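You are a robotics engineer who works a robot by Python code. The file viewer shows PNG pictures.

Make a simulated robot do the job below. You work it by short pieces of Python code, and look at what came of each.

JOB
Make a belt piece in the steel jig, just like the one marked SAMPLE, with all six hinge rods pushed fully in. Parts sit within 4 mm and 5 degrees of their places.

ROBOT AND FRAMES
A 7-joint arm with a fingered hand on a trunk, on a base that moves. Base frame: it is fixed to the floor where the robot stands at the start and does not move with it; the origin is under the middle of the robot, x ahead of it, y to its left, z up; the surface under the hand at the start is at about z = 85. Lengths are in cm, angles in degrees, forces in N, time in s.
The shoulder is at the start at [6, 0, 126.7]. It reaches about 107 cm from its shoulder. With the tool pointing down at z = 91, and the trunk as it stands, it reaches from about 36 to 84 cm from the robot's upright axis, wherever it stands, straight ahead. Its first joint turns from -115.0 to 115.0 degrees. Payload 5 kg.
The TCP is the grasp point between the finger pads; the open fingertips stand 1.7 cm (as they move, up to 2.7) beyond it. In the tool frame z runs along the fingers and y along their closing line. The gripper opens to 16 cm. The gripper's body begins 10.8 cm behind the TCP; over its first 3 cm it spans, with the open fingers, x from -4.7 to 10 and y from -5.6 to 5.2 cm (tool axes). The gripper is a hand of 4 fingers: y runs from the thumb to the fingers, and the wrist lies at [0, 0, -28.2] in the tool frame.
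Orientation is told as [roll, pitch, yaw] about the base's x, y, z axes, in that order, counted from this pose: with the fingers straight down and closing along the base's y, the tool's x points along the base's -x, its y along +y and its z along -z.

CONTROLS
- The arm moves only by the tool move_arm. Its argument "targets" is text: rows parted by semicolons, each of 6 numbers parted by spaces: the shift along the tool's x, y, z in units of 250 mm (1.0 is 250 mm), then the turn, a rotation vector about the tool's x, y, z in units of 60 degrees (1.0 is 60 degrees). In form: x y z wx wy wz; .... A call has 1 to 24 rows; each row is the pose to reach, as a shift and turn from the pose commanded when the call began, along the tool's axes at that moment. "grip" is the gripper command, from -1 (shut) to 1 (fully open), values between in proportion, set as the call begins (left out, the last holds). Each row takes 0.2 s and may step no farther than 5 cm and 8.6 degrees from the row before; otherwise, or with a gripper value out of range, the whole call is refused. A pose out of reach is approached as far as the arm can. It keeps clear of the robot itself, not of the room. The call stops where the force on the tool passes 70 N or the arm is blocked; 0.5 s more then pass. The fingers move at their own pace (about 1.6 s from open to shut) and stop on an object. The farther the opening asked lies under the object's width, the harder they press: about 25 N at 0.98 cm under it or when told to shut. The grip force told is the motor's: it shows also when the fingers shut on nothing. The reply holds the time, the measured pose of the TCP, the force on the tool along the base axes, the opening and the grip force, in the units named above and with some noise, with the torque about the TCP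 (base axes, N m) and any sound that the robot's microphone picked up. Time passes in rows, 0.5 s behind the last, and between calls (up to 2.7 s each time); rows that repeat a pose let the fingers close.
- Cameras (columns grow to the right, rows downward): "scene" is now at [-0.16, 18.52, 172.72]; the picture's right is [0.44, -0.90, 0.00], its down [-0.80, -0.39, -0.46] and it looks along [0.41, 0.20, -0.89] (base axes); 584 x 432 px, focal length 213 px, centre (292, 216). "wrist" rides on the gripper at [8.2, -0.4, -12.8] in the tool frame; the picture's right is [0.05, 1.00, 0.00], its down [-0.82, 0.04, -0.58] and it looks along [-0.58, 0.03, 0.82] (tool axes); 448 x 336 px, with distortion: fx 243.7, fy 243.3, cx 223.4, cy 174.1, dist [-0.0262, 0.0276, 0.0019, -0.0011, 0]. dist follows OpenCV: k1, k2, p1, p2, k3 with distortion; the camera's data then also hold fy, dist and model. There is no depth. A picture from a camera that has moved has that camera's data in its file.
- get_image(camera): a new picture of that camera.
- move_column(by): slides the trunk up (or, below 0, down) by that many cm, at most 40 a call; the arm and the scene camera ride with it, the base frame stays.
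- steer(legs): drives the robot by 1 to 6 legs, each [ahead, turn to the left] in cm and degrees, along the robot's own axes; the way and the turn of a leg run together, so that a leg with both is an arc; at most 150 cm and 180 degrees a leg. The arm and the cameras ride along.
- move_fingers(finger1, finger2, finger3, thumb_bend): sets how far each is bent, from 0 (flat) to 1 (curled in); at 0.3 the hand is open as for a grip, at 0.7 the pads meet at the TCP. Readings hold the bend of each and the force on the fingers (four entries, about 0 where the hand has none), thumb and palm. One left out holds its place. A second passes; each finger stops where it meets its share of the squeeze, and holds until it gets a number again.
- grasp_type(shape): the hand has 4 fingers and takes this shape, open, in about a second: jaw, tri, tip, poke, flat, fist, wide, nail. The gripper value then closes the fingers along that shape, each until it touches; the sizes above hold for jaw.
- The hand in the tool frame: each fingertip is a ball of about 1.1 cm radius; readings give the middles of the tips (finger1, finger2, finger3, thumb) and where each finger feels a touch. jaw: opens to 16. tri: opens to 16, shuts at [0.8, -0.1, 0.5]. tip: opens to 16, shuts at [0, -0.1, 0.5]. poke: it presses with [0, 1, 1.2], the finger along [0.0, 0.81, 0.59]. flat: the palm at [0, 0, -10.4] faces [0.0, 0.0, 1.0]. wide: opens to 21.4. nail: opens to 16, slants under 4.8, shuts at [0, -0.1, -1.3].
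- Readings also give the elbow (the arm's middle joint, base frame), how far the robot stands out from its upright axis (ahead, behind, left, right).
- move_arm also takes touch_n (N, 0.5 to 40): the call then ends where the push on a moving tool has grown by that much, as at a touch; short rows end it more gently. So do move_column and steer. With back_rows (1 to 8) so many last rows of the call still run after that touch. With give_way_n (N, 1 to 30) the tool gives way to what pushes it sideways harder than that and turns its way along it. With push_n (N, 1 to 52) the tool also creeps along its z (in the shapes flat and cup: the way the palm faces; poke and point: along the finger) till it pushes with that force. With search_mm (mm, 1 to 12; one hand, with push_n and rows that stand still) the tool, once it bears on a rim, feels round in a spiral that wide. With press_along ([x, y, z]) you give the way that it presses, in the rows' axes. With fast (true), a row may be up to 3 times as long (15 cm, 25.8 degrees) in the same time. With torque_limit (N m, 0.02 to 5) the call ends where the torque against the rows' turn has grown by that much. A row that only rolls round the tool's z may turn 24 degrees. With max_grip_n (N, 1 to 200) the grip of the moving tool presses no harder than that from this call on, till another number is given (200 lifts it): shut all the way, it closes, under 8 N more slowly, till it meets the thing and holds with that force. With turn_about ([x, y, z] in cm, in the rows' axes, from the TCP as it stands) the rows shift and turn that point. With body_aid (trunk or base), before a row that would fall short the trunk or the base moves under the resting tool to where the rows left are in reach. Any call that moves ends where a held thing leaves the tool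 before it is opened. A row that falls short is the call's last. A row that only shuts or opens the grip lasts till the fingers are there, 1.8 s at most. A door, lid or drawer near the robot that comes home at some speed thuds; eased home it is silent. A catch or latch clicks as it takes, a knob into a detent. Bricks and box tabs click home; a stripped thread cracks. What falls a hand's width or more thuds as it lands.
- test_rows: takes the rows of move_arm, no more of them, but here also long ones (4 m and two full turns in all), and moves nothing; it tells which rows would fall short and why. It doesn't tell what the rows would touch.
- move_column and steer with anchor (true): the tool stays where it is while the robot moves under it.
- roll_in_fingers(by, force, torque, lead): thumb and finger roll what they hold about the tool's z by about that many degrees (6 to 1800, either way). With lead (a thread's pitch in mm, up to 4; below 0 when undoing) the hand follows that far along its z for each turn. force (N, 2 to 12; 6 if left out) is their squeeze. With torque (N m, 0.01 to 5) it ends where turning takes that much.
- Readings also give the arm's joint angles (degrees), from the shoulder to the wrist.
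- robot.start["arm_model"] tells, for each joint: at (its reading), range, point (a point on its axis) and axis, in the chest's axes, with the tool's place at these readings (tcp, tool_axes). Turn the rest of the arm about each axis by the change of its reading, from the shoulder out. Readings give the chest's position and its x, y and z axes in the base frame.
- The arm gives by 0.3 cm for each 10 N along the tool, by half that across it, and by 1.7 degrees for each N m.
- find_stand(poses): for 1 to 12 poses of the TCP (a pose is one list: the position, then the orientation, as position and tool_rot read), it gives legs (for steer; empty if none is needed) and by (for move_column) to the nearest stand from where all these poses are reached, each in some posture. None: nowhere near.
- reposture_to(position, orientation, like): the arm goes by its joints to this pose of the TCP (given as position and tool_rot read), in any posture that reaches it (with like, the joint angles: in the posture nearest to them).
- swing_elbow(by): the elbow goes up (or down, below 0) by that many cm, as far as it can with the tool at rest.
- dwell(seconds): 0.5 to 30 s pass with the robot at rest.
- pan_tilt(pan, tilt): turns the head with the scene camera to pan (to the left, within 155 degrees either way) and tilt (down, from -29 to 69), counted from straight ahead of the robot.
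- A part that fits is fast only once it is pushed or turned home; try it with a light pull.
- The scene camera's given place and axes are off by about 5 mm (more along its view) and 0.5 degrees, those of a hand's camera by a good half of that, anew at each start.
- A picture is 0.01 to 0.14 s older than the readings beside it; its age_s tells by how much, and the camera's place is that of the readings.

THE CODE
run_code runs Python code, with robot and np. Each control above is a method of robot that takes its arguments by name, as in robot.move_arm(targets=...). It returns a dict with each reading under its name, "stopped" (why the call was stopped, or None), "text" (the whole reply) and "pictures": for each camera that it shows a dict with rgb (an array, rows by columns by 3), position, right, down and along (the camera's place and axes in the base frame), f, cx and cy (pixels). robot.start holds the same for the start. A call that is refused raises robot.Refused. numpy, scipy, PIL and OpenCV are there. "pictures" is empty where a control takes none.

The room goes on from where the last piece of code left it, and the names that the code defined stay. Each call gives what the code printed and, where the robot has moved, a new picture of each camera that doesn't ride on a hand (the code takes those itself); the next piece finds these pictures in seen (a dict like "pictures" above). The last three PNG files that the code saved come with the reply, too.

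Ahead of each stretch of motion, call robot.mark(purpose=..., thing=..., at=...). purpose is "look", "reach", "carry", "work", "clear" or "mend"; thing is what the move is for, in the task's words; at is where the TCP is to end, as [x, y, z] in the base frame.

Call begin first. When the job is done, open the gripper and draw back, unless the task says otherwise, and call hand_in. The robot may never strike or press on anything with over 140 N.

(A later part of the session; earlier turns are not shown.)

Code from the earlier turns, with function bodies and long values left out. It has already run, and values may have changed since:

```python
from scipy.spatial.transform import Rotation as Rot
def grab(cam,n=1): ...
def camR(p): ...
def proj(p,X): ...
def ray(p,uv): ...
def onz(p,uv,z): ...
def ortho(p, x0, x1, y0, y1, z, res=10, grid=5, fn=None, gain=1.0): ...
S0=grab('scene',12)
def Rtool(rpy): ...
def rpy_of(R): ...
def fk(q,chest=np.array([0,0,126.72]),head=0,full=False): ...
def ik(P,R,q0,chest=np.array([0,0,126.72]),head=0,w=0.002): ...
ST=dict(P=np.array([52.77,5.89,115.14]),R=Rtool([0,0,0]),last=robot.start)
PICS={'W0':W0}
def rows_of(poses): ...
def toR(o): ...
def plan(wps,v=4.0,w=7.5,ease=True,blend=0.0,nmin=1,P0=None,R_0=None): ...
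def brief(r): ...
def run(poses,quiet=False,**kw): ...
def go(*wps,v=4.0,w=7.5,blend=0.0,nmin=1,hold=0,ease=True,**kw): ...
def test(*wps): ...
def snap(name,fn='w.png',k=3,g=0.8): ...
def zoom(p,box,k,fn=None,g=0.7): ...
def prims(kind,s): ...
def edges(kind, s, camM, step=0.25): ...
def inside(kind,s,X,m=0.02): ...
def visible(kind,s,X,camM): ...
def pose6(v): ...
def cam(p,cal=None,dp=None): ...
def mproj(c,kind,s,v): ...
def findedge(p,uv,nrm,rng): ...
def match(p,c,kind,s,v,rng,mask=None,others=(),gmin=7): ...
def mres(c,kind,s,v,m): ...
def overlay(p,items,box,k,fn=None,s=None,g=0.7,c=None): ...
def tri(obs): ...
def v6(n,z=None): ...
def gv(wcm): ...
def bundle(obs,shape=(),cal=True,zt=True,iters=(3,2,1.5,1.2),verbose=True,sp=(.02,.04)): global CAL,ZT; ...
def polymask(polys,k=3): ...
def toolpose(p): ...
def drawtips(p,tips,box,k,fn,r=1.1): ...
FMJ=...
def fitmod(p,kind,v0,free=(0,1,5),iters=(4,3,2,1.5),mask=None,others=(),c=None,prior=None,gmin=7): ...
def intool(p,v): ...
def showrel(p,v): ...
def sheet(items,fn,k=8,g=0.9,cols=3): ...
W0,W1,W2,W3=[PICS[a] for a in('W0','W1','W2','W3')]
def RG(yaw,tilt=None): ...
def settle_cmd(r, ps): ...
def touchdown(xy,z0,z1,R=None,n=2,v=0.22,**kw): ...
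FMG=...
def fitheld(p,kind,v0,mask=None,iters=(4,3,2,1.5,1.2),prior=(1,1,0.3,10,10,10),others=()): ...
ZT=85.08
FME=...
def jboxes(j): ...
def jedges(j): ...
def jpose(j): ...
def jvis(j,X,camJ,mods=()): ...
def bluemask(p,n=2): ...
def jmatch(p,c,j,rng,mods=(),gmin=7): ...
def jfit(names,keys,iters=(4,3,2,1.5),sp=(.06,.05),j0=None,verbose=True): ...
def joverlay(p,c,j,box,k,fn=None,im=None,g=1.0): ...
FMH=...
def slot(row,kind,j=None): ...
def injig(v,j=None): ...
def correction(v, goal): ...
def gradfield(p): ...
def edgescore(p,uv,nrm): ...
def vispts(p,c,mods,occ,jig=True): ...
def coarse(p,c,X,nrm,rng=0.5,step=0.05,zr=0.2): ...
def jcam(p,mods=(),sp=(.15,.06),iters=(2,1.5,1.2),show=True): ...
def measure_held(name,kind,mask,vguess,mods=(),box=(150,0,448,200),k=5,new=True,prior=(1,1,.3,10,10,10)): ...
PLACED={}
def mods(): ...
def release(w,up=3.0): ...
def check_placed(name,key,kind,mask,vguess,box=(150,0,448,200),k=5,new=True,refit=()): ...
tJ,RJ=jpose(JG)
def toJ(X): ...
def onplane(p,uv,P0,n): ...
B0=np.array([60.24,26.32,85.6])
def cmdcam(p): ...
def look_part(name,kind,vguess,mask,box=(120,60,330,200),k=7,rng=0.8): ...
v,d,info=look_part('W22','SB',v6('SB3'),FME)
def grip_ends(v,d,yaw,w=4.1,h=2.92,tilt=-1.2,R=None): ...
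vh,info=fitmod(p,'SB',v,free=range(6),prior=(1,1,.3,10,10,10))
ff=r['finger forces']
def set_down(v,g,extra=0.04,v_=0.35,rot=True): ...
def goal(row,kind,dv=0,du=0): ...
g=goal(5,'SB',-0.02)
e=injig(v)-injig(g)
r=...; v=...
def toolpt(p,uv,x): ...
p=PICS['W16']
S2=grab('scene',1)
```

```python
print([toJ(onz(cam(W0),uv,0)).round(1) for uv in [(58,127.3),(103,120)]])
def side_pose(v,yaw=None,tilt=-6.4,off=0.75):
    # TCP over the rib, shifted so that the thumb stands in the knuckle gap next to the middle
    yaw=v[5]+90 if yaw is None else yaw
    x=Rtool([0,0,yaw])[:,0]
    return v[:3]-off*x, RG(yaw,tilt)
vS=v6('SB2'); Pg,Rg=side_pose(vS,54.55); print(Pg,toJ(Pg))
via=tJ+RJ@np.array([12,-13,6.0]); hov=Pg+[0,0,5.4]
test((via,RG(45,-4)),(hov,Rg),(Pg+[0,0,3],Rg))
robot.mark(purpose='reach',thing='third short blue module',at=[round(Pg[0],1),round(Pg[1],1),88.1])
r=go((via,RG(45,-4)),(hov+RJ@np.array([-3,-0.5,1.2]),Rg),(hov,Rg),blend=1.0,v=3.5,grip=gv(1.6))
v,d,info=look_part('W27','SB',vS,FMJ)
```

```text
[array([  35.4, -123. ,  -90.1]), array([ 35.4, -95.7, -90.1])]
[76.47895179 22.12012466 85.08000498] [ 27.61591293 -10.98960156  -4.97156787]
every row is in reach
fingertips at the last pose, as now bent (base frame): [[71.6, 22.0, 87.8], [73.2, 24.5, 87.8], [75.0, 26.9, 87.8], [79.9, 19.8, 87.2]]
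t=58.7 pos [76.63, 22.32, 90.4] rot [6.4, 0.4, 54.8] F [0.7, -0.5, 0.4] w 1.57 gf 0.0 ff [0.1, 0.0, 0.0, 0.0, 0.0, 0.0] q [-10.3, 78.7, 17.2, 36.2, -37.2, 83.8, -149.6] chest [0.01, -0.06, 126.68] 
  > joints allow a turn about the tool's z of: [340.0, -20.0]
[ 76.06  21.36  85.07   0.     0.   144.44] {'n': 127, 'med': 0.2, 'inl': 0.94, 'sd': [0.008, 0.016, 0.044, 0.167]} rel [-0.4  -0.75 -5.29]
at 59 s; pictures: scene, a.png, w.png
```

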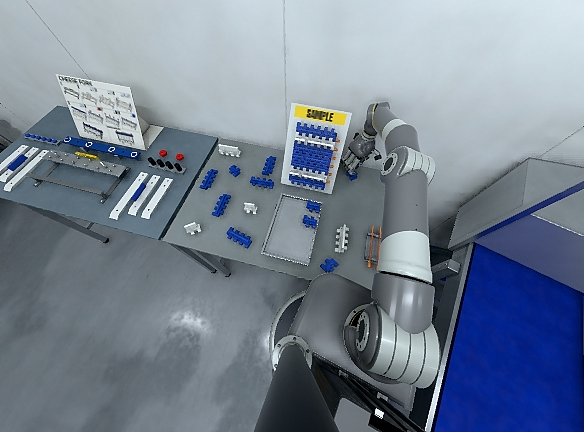

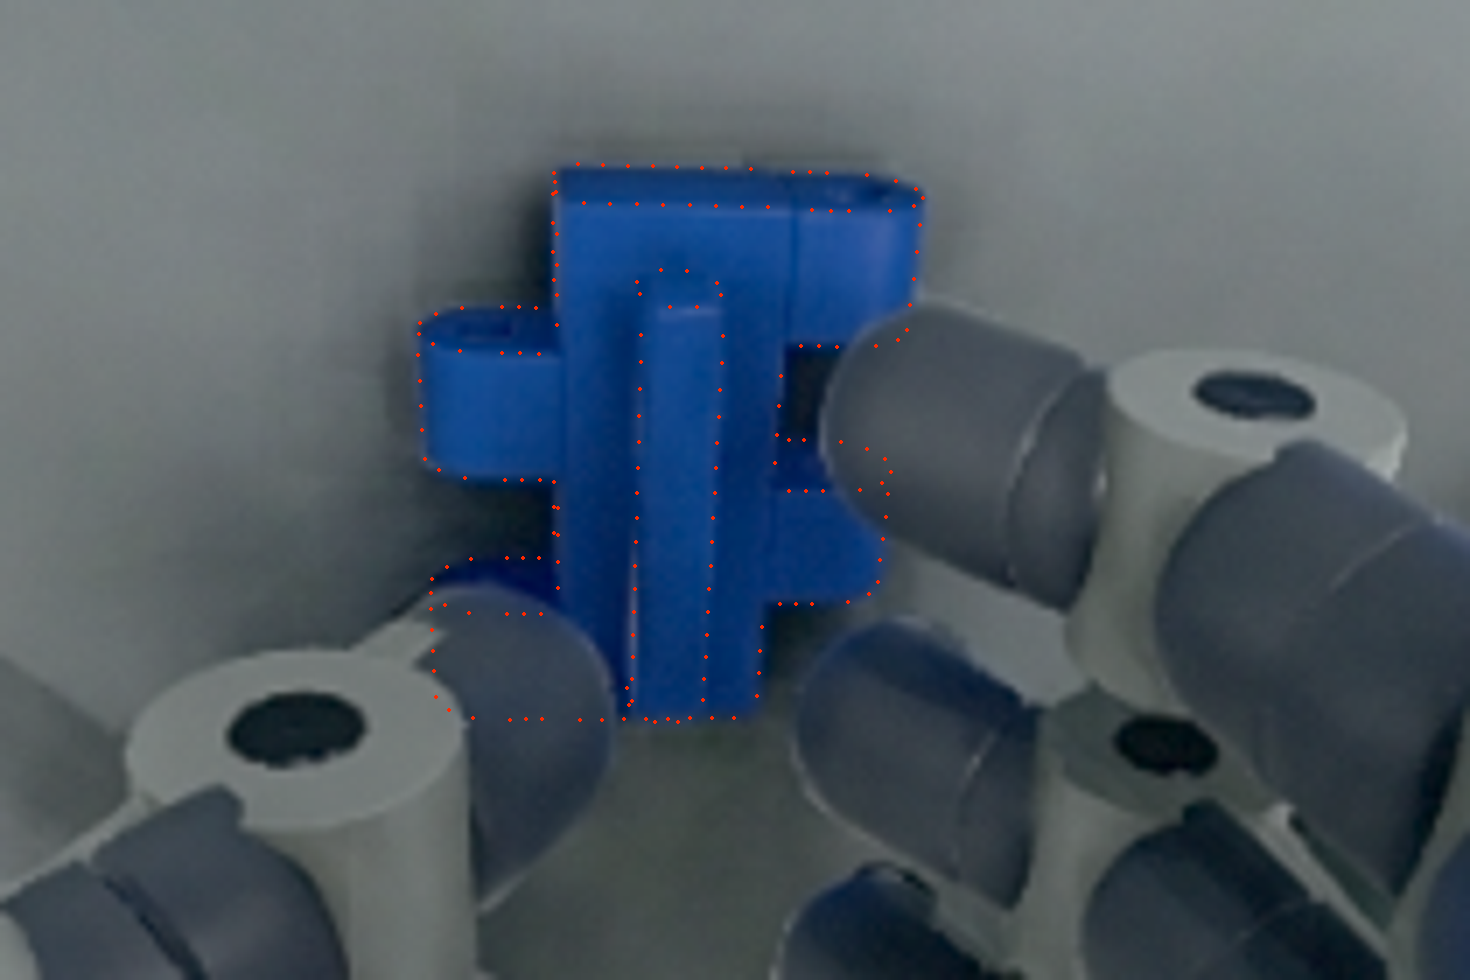

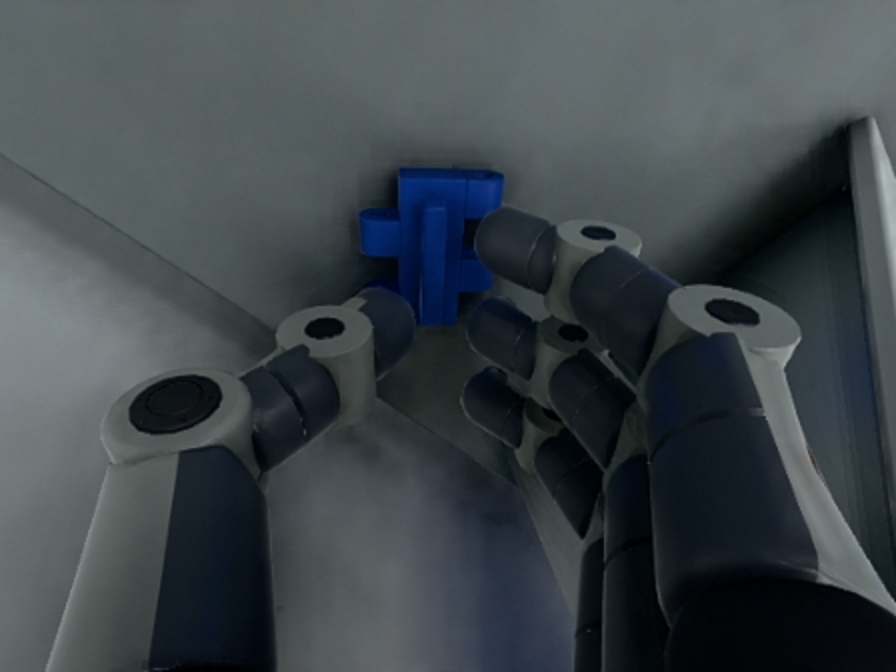

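```python
Pg,Rg=side_pose(v,54.3); tg=ST['P']+(Pg-toolpose(PICS['W27'])[0])+[0,0,2.94]; print(tg)
r=go((tg+[0,0,1.0],Rg),(tg,Rg),v=0.6,hold=1); print(r['fingertips'],r['bend'])
p=snap('W28'); p['mask']=FMJ
vh,info=fitmod(p,'SB',v,free=(0,1,2,5),prior=(1,1,.3,10)); print(vh.round(2),info); showrel(p,vh)
```

```text
[76.51530125 21.9840447  88.12593199]
t=60.5 pos [76.69, 22.03, 88.02] rot [6.3, 0.4, 54.2] F [-0.4, -0.5, 0.8] w 1.57 gf 0.1 ff [0.0, 0.0, 0.0, 0.0, 0.0, 0.0] q [-10.4, 81.1, 17.2, 34.9, -36.8, 82.3, -148.8] chest [0.02, -0.06, 126.68] 
  > joints allow a turn about the tool's z of: [340.0, -20.0]
[[3.04, 1.81, 0.57], [0.02, 1.74, 0.58], [-2.9, 1.89, 0.63], [-0.03, -2.12, 0.35]] [0.66, 0.66, 0.66, 0.66]
[ 76.08  21.36  85.15   0.     0.   144.1 ] {'n': 96, 'med': 0.21, 'inl': 0.79, 'sd': [0.009, 0.019, 0.05, 0.2]}
in tool: pos [ 0.759 -0.31   2.916] axis y_mod [1.     0.0017 0.0044] z_mod [ 0.0042  0.1105 -0.9939]
at 60 s; pictures: scene, w.png
```

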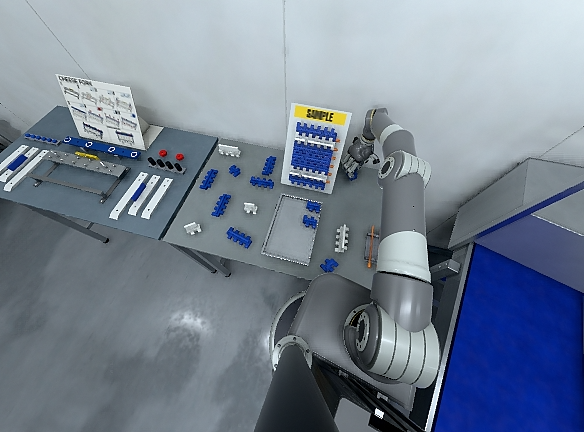

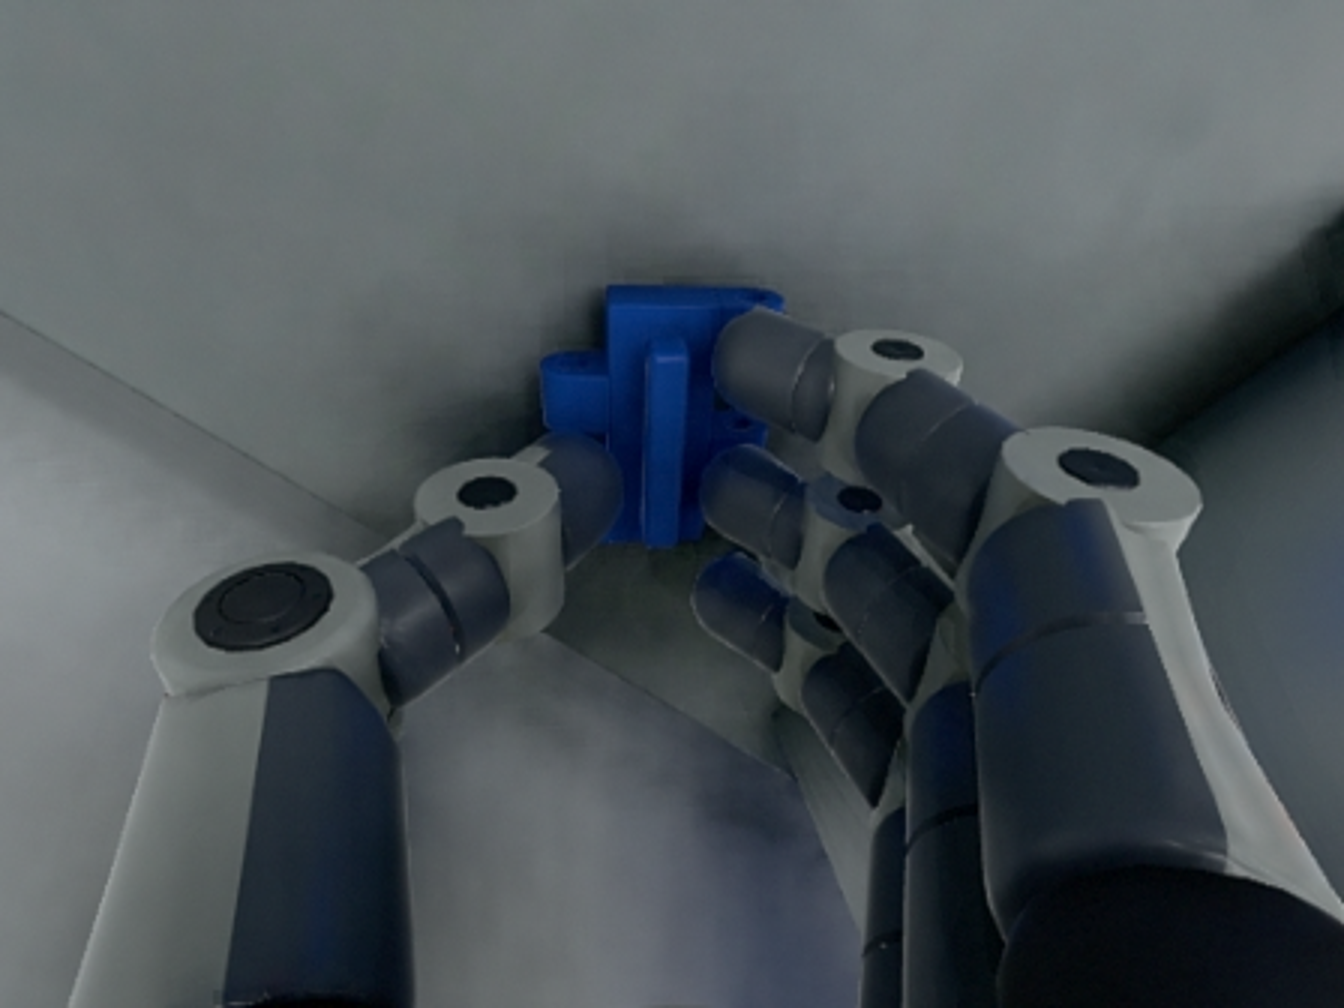

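```python
r=go((ST['P']-[0,0,0.13],None),nmin=1,hold=0); print(r['fingertips'])
r=robot.move_fingers(finger2=0.70,thumb_bend=0.70); ST['last']=r; brief(r); print(r['fingertips'],r['bend'])
p=snap('W29'); p['mask']=FMG
vh,info=fitmod(p,'SB',v,free=range(6),prior=(1,1,.3,10,10,10)); print(vh.round(2),info); showrel(p,vh)
```

```text
t=60.9 pos [76.72, 22.04, 87.99] rot [6.3, 0.3, 54.2] F [0.2, -0.1, 3.3] w 1.58 gf 0.1 ff [0.6, 1.5, 0.0, 0.0, 0.0, 0.1] q [-10.4, 81.2, 17.2, 34.7, -36.8, 82.3, -148.9] chest [0.01, -0.07, 126.68] 
  > touch: [[2.52, 1.69, 1.92], [-0.32, 1.61, 1.8], -, -]
  > joints allow a turn about the tool's z of: [340.0, -20.0]
[[3.04, 1.81, 0.57], [0.02, 1.74, 0.58], [-2.9, 1.89, 0.63], [-0.03, -2.12, 0.35]]
t=62.0 pos [76.65, 21.95, 88.21] rot [6.3, 0.2, 54.2] F [0.6, -0.1, 5.9] w 2.78 gf 6.8 ff [0.0, 8.7, 0.1, 0.1, 4.6, 0.1] q [-10.3, 81.2, 17.2, 34.5, -36.8, 82.5, -149.1] chest [-0.01, -0.09, 126.68] 
  > mean force: [0.28, -0.48, 3.34]
  > touch: [-, [-0.11, 1.21, 1.66], -, [0.0, -0.2, 0.86]]
[[3.04, 1.81, 0.57], [-0.03, 1.56, 0.81], [-2.9, 1.89, 0.63], [0.04, -1.22, 0.49]] [0.66, 0.67, 0.66, 0.7]
[ 76.03  21.55  85.2   -0.23   0.88 143.62] {'n': 69, 'med': 0.19, 'inl': 0.87, 'sd': [0.018, 0.022, 0.052, 0.63, 0.721, 0.336]}
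in tool: pos [ 0.789 -0.092  3.013] axis y_mod [0.9999 0.0095 0.0073] z_mod [ 0.0061  0.1257 -0.9921]
at 62 s; pictures: scene, w.png
```

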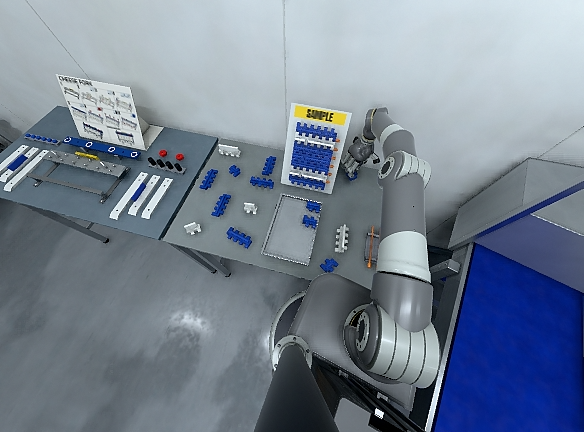

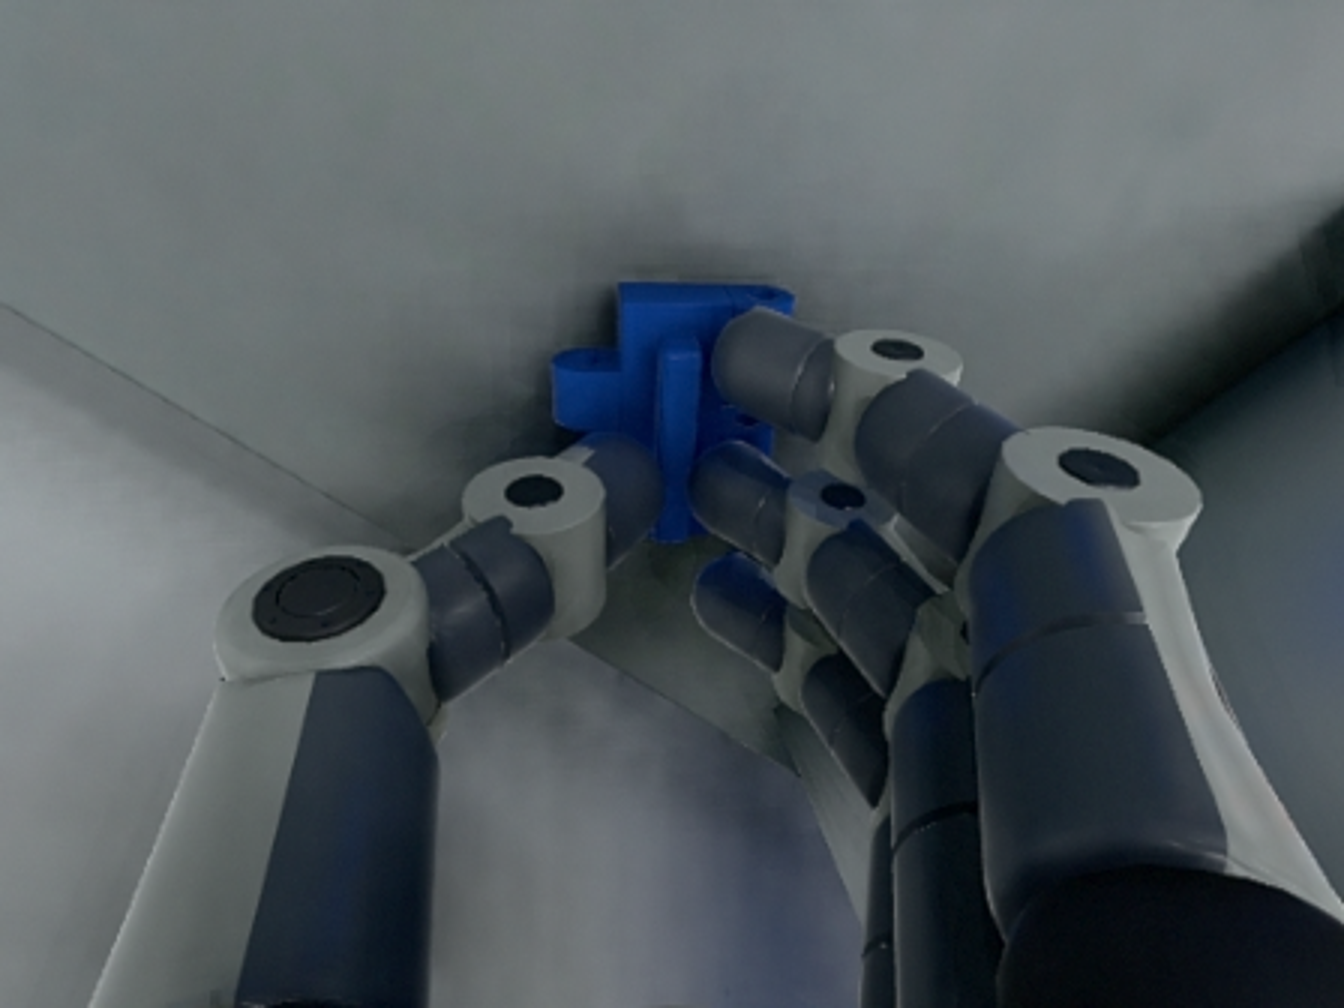

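```python
g=goal(3,'SB',-0.06)
robot.mark(purpose='carry',thing='short blue module to row 3 of the jig',at=[round(g[0],1),round(g[1],1),93.1])
P0=ST['P'].copy()
r=run([(P0+[0,0,dz],ST['R']) for dz in (0.25,0.55,0.85,1.1)]); print(r['fingertips'],r['bend'])
p=snap('W30'); p['mask']=FMG
vh,info=fitmod(p,'SB',vh+[0,0,0.8,0,0,0],free=range(6),prior=(1,1,.3,10,10,10)); print(vh.round(2),info); showrel(p,vh)
```

```text
t=63.3 pos [76.6, 22.07, 89.0] rot [6.3, 0.3, 54.2] F [-0.2, 0.2, 0.5] w 3.29 gf 2.1 ff [0.0, 1.8, 0.0, 0.0, 1.8, 0.0] q [-10.2, 79.8, 17.2, 36.1, -36.8, 82.4, -148.7] chest [0.02, -0.06, 126.68] 
  > touch: [-, [-0.01, 0.09, 0.83], -, [0.03, -0.68, 0.81]]
  > joints allow a turn about the tool's z of: [340.0, -20.0]
[[3.04, 1.81, 0.57], [0.06, 1.04, 0.59], [-2.9, 1.89, 0.63], [0.02, -1.85, 0.4]] [0.66, 0.7, 0.66, 0.68]
[ 76.    21.7   85.77  -4.17  -9.15 143.94] {'n': 78, 'med': 0.18, 'inl': 0.86, 'sd': [0.023, 0.024, 0.077, 0.58, 0.571, 0.268]}
in tool: pos [ 0.566 -0.217  3.312] axis y_mod [0.9971 0.0091 0.0762] z_mod [ 0.0766 -0.0486 -0.9959]
at 63 s; pictures: scene, w.png
```

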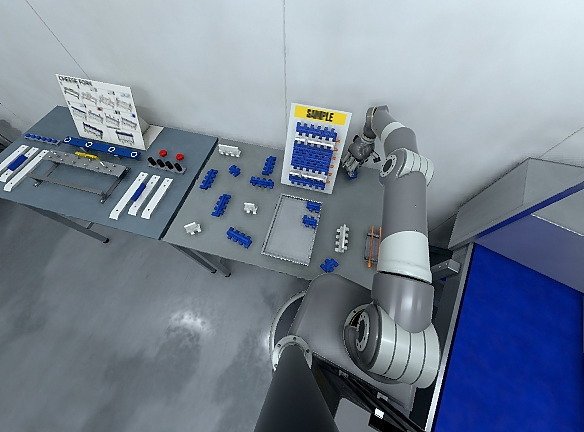

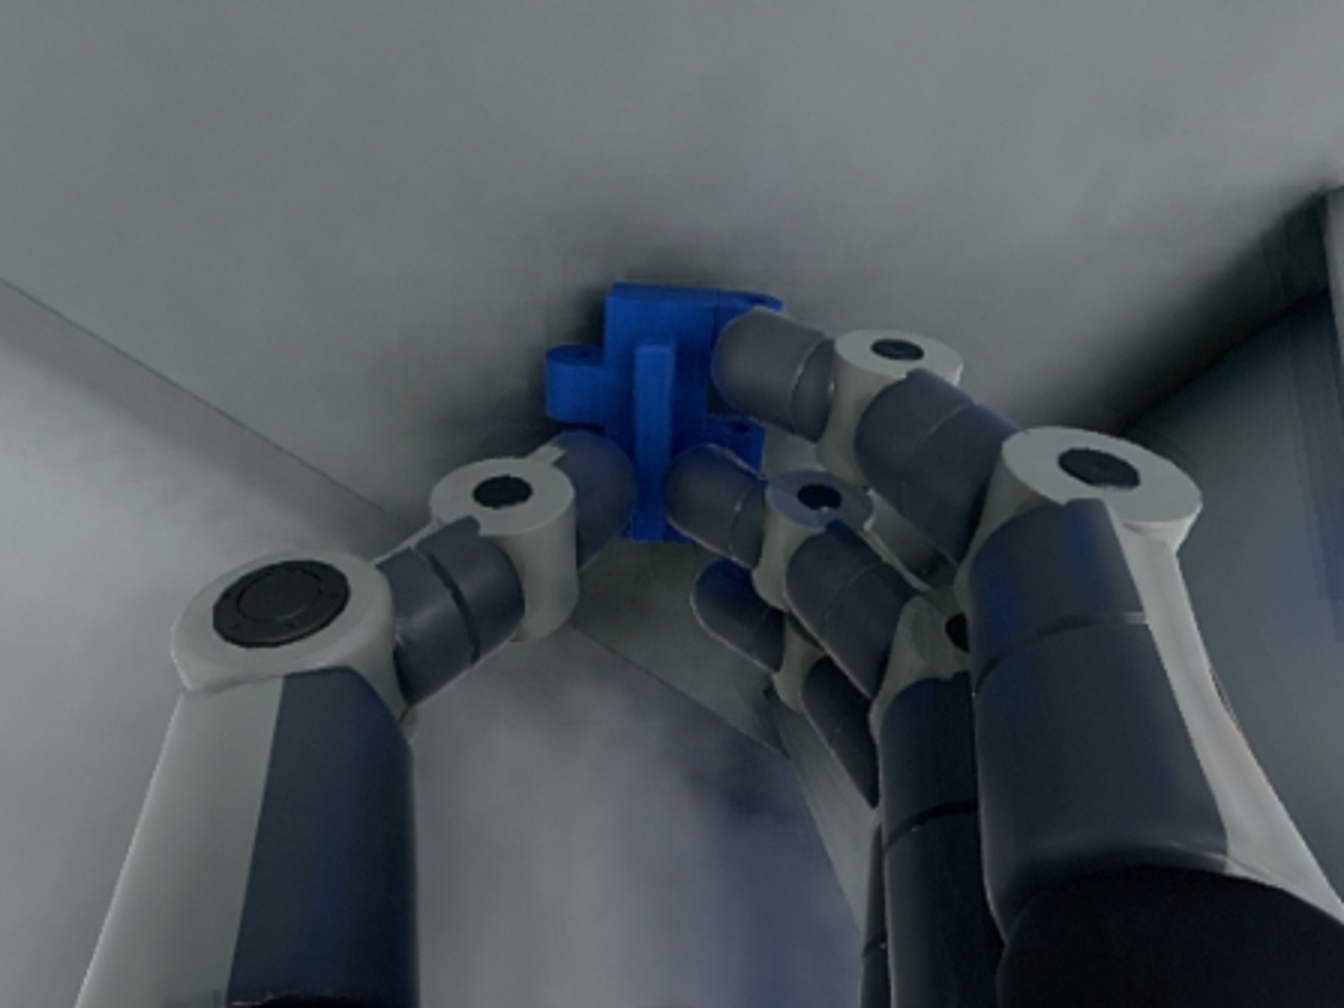

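```python
P0=ST['P'].copy()
A=P0+RJ@np.array([-8,-1.5,0.1]); B=tJ+RJ@np.array([6,-10,0]); B[2]=P0[2]+0.1
r=go((A,RG(62,-4)),(B,RG(88,2.5)),v=2.2,w=5,blend=1.0); print(r['fingertips'],r['bend'])
p=snap('W31'); p['mask']=FMG
def held_guess(p,t_tool,R_tool):
    P,R=toolpose(p); return np.r_[P+R@t_tool,Rot.from_matrix(R@R_tool).as_euler('xyz',degrees=True)]
HT=intool(PICS['W30'],vh)
vh,info=fitmod(p,'SB',held_guess(p,*HT),free=range(6),prior=(1,1,.3,10,10,10)); print(vh.round(2),info); showrel(p,vh)
```

```text
t=64.8 pos [69.94, 19.48, 89.34] rot [3.6, 0.1, 61.2] F [-0.3, 0.3, -0.2] w 3.0 gf 0.3 ff [0.0, 1.6, 0.0, 0.1, 0.0, 0.0] q [-5.0, 64.5, 19.0, 69.2, -35.2, 60.9, -141.5] chest [0.08, -0.06, 126.68] STOP:stopped in row 6: the held thing left the tool; the commanded pose is now the measured one
  > touch: [-, [-0.19, 0.73, 1.75], -, -]
  > joints allow a turn about the tool's z of: [360.0, -40.0]
  > stopped in row 6: the held thing left the tool; the commanded pose is now the measured one
[[3.04, 1.81, 0.57], [0.07, 0.88, 0.61], [-2.9, 1.89, 0.63], [0.03, -1.43, 0.54]] [0.66, 0.71, 0.66, 0.7]
[ 69.05  19.21  86.03 -19.08 -19.58 160.63] {'n': 55, 'med': 0.32, 'inl': 0.78, 'sd': [0.04, 0.049, 0.177, 0.627, 0.743, 0.371]}
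in tool: pos [0.339 0.38  3.266] axis y_mod [ 0.9498 -0.0665  0.3056] z_mod [ 0.2716 -0.3092 -0.9114]
at 65 s; pictures: scene, w.png
```

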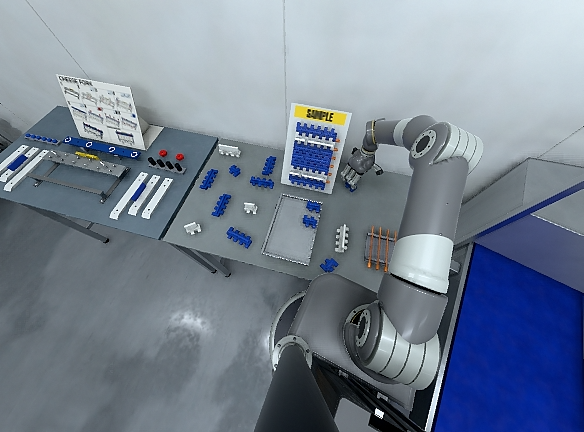

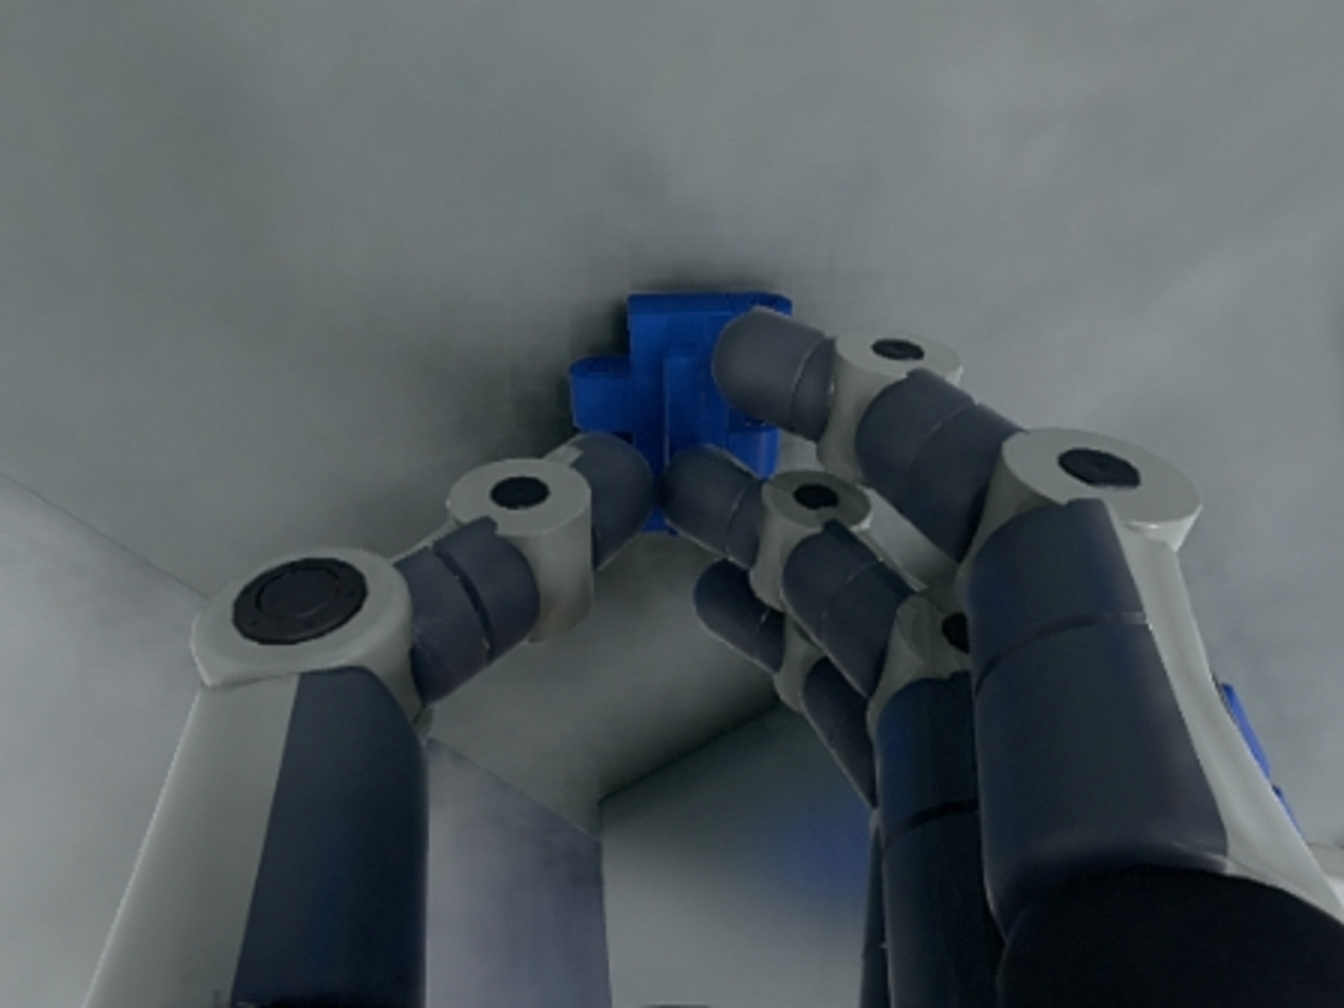

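```python
p=snap('W32',None); p['mask']=FMG
for yaw in (146,152,158):
    v,info=fitmod(p,'SB',[69.3,19.2,ZT,0,0,yaw],iters=(5,4,3,2)); print(v.round(2),info)
print(toJ(v[:3]).round(1))
overlay(p,[('SB',v)],(175,85,275,195),8,'a.png',g=0.55)
```

```text
[ 69.18  19.31  85.08   0.     0.   154.18] {'n': 70, 'med': 0.29, 'inl': 0.83, 'sd': [0.011, 0.01, 0.271]}
[ 69.18  19.31  85.08   0.     0.   154.19] {'n': 70, 'med': 0.3, 'inl': 0.8, 'sd': [0.011, 0.01, 0.272]}
[ 69.18  19.31  85.08   0.     0.   154.18] {'n': 70, 'med': 0.28, 'inl': 0.83, 'sd': [0.011, 0.01, 0.271]}
[ 19.9 -12.2  -5. ]
at 65 s; pictures: a.png
```

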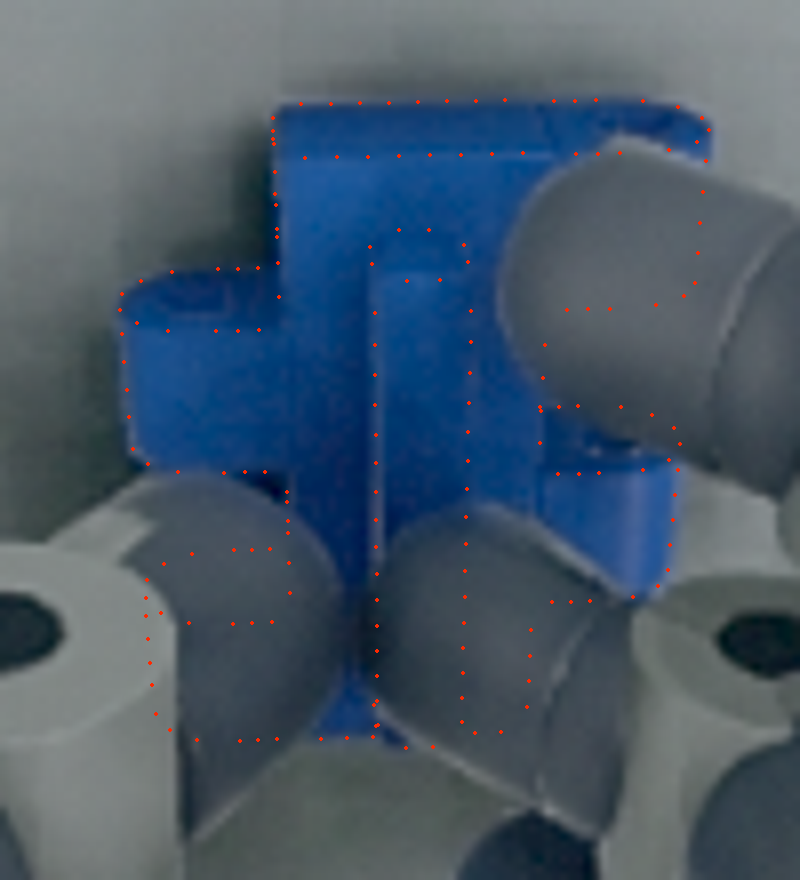

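```python
for uv in [(228,221),(190,268),(147,333)]: print(toJ(onplane(PICS['W22'],uv,B0,RJ[:,1])).round(1))
ST['P']=np.array([69.85,19.4,89.35]); ST['R']=RG(61.2,-3.6)
vS=v.copy(); robot.mark(purpose='mend',thing='third short blue module',at=[69.2,19.3,88.0])
P0=ST['P'].copy()
r=go((P0+[-0.1,-0.2,1.2],RG(59,-3)),(vS[:3]+RJ@np.array([-0.5,-2,5.8]),RG(5,-1.2)),(vS[:3]+[0,-0.4,5.0],RG(-25.8,-1.2)),grip=gv(5.6),blend=1.0,v=2)
v,d,info=look_part('W33','SB',vS,FME)
```

```text
[12.4 -3.5 -4.2]
[15.8 -3.5  1.2]
[18.2 -3.5  6.1]
t=68.1 pos [69.19, 18.88, 89.96] rot [0.8, 0.3, -25.7] F [0.8, -0.3, -0.1] w 5.56 gf 0.0 ff [0.0, 0.0, 0.0, 0.0, 0.0, 0.0] q [-15.3, 59.1, 1.5, 75.8, -14.4, 52.2, -61.5] chest [-0.0, -0.06, 126.68] 
  > joints allow a turn about the tool's z of: [290.0, -130.0]
[ 69.05  19.71  85.08   0.     0.   153.89] {'n': 140, 'med': 0.21, 'inl': 0.93, 'sd': [0.015, 0.008, 0.033, 0.155]} rel [-0.23  0.66 -4.9 ]
at 68 s; pictures: scene, a.png, w.png
```

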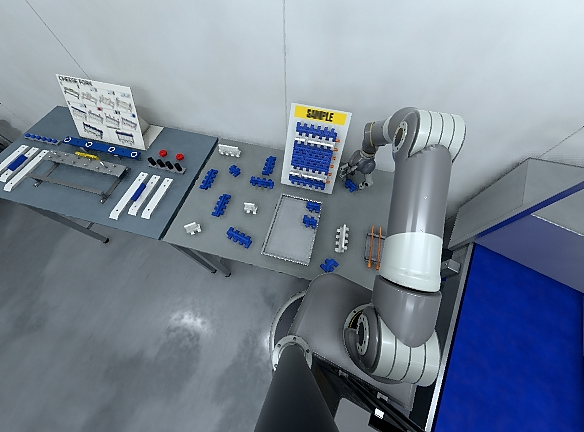

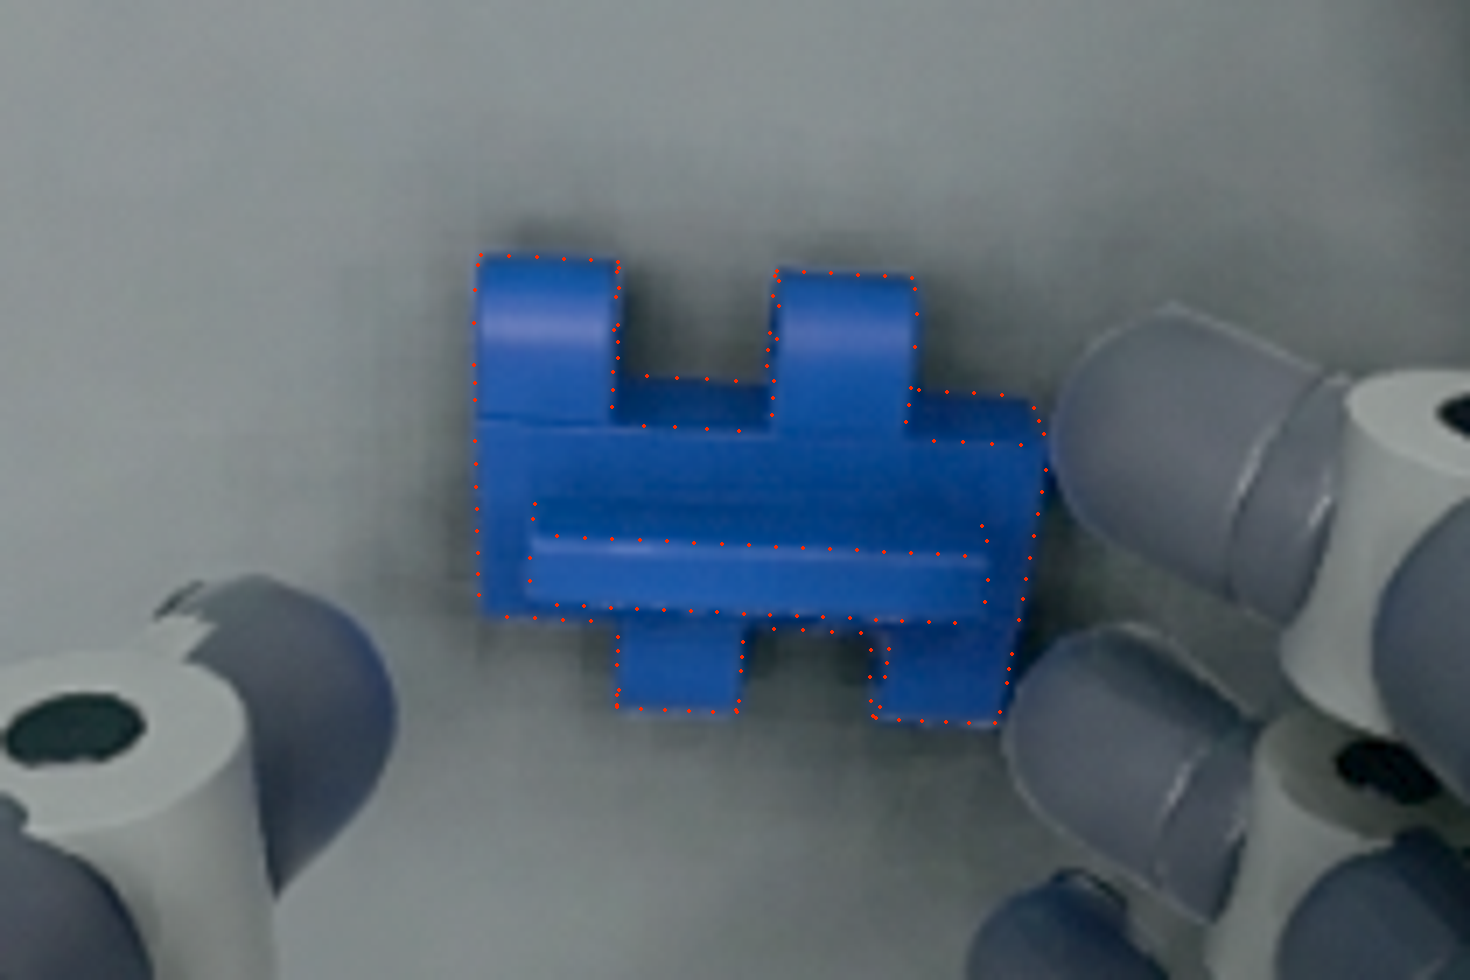

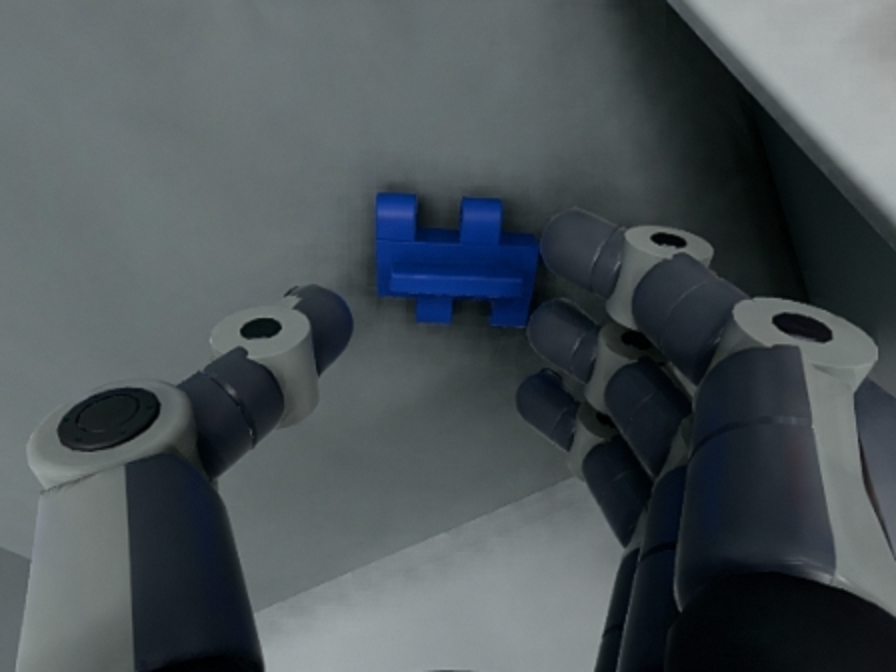

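```python
def grip_ends(v,d,yaw,w=4.1,h=2.94,tilt=-1.2,R=None,hold=2):
    tg=ST['P']+d+[0,0,h]; R=RG(yaw,tilt) if R is None else R
    r=go((tg+[0,0,1.3],R),(tg,R),v=0.9,quiet=True)
    r=run([(ST['P'],ST['R'])]*hold,grip=gv(w),max_grip_n=12)
    return r
r=grip_ends(v,d,-26.2)
p=snap('W34',None); p['mask']=FMH
vh,info=fitmod(p,'SB',v,free=range(6),prior=(1,1,.3,10,10,10)); print(vh.round(2),info); showrel(p,vh)
ff=r['finger forces']
if ff[1]>1 and ff[4]>1:
    g=goal(3,'SB',-0.05)
    robot.mark(purpose='carry',thing='short blue module to row 3 of the jig',at=[round(g[0],1),round(g[1],1),93.1])
    P0=ST['P']; Rn=RG(11.8,-1.0)
    r=go((P0+RJ@np.array([-0.2,-0.6,1.2]),None),(P0+RJ@np.array([-6,-3,5]),RG(-20,-1.2)),((38,20,96.2),RG(8,-1)),((g[0]+0.25,g[1]+0.02,95.2),Rn),((g[0]+0.25,g[1]+0.02,94.2),Rn),v=2.8,blend=1.0)
    v=measure_held('W35','SB',FMH,g+[0,0,1.1,0,0,0],list(PLACED.values()),box=(150,0,448,260))
```

```text
t=70.6 pos [69.03, 19.63, 88.11] rot [0.9, 0.2, -26.0] F [0.4, 0.1, 0.0] w 4.07 gf 2.3 ff [0.0, 3.3, 0.0, 0.0, 3.2, 0.0] q [-16.0, 61.2, 1.5, 75.1, -14.0, 50.6, -60.0] chest [0.02, -0.06, 126.68] 
  > mean force: [-0.06, 0.04, 0.2]
  > touch: [-, [-0.02, 2.56, 0.76], -, [0.0, -2.24, 0.5]]
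  > joints allow a turn about the tool's z of: [280.0, -130.0]
[ 6.9070e+01  1.9780e+01  8.5110e+01  1.5000e-01 -2.8000e-01  1.5396e+02] {'n': 118, 'med': 0.22, 'inl': 0.81, 'sd': [0.021, 0.016, 0.034, 0.566, 0.365, 0.215]}
in tool: pos [0.004 0.062 2.925] axis y_mod [-3.000e-04 -9.998e-01 -1.860e-02] z_mod [-3.000e-04  1.860e-02 -9.998e-01]
t=74.7 pos [31.66, 27.36, 94.31] rot [1.1, 0.7, 11.8] F [0.4, -0.2, 0.0] w 4.02 gf 0.3 ff [0.0, 1.8, 0.0, 0.1, 1.9, 0.1] q [-36.6, 29.0, 9.9, 134.0, -16.8, 20.5, -50.6] chest [0.01, -0.07, 126.69] 
  > touch: [-, [0.03, 2.5, 0.65], -, [0.03, -2.32, 0.61]]
  > joints allow a turn about the tool's z of: [310.0, -160.0]
  cam shift (base) [-0.06 -0.2   0.12] coarse [-0.05 -0.15  0.1 ] 0.61 sd [0.021 0.021 0.015] n [123, 128, 129]
[31.55 27.29 91.28  0.85  0.79 12.26] {'n': 118, 'med': 0.25, 'inl': 0.95, 'sd': [0.021, 0.01, 0.033, 0.411, 0.31, 0.157]} 
  jig: [-15.23   3.48   1.23   0.85   0.79   0.16]
at 75 s; pictures: scene, a.png
```

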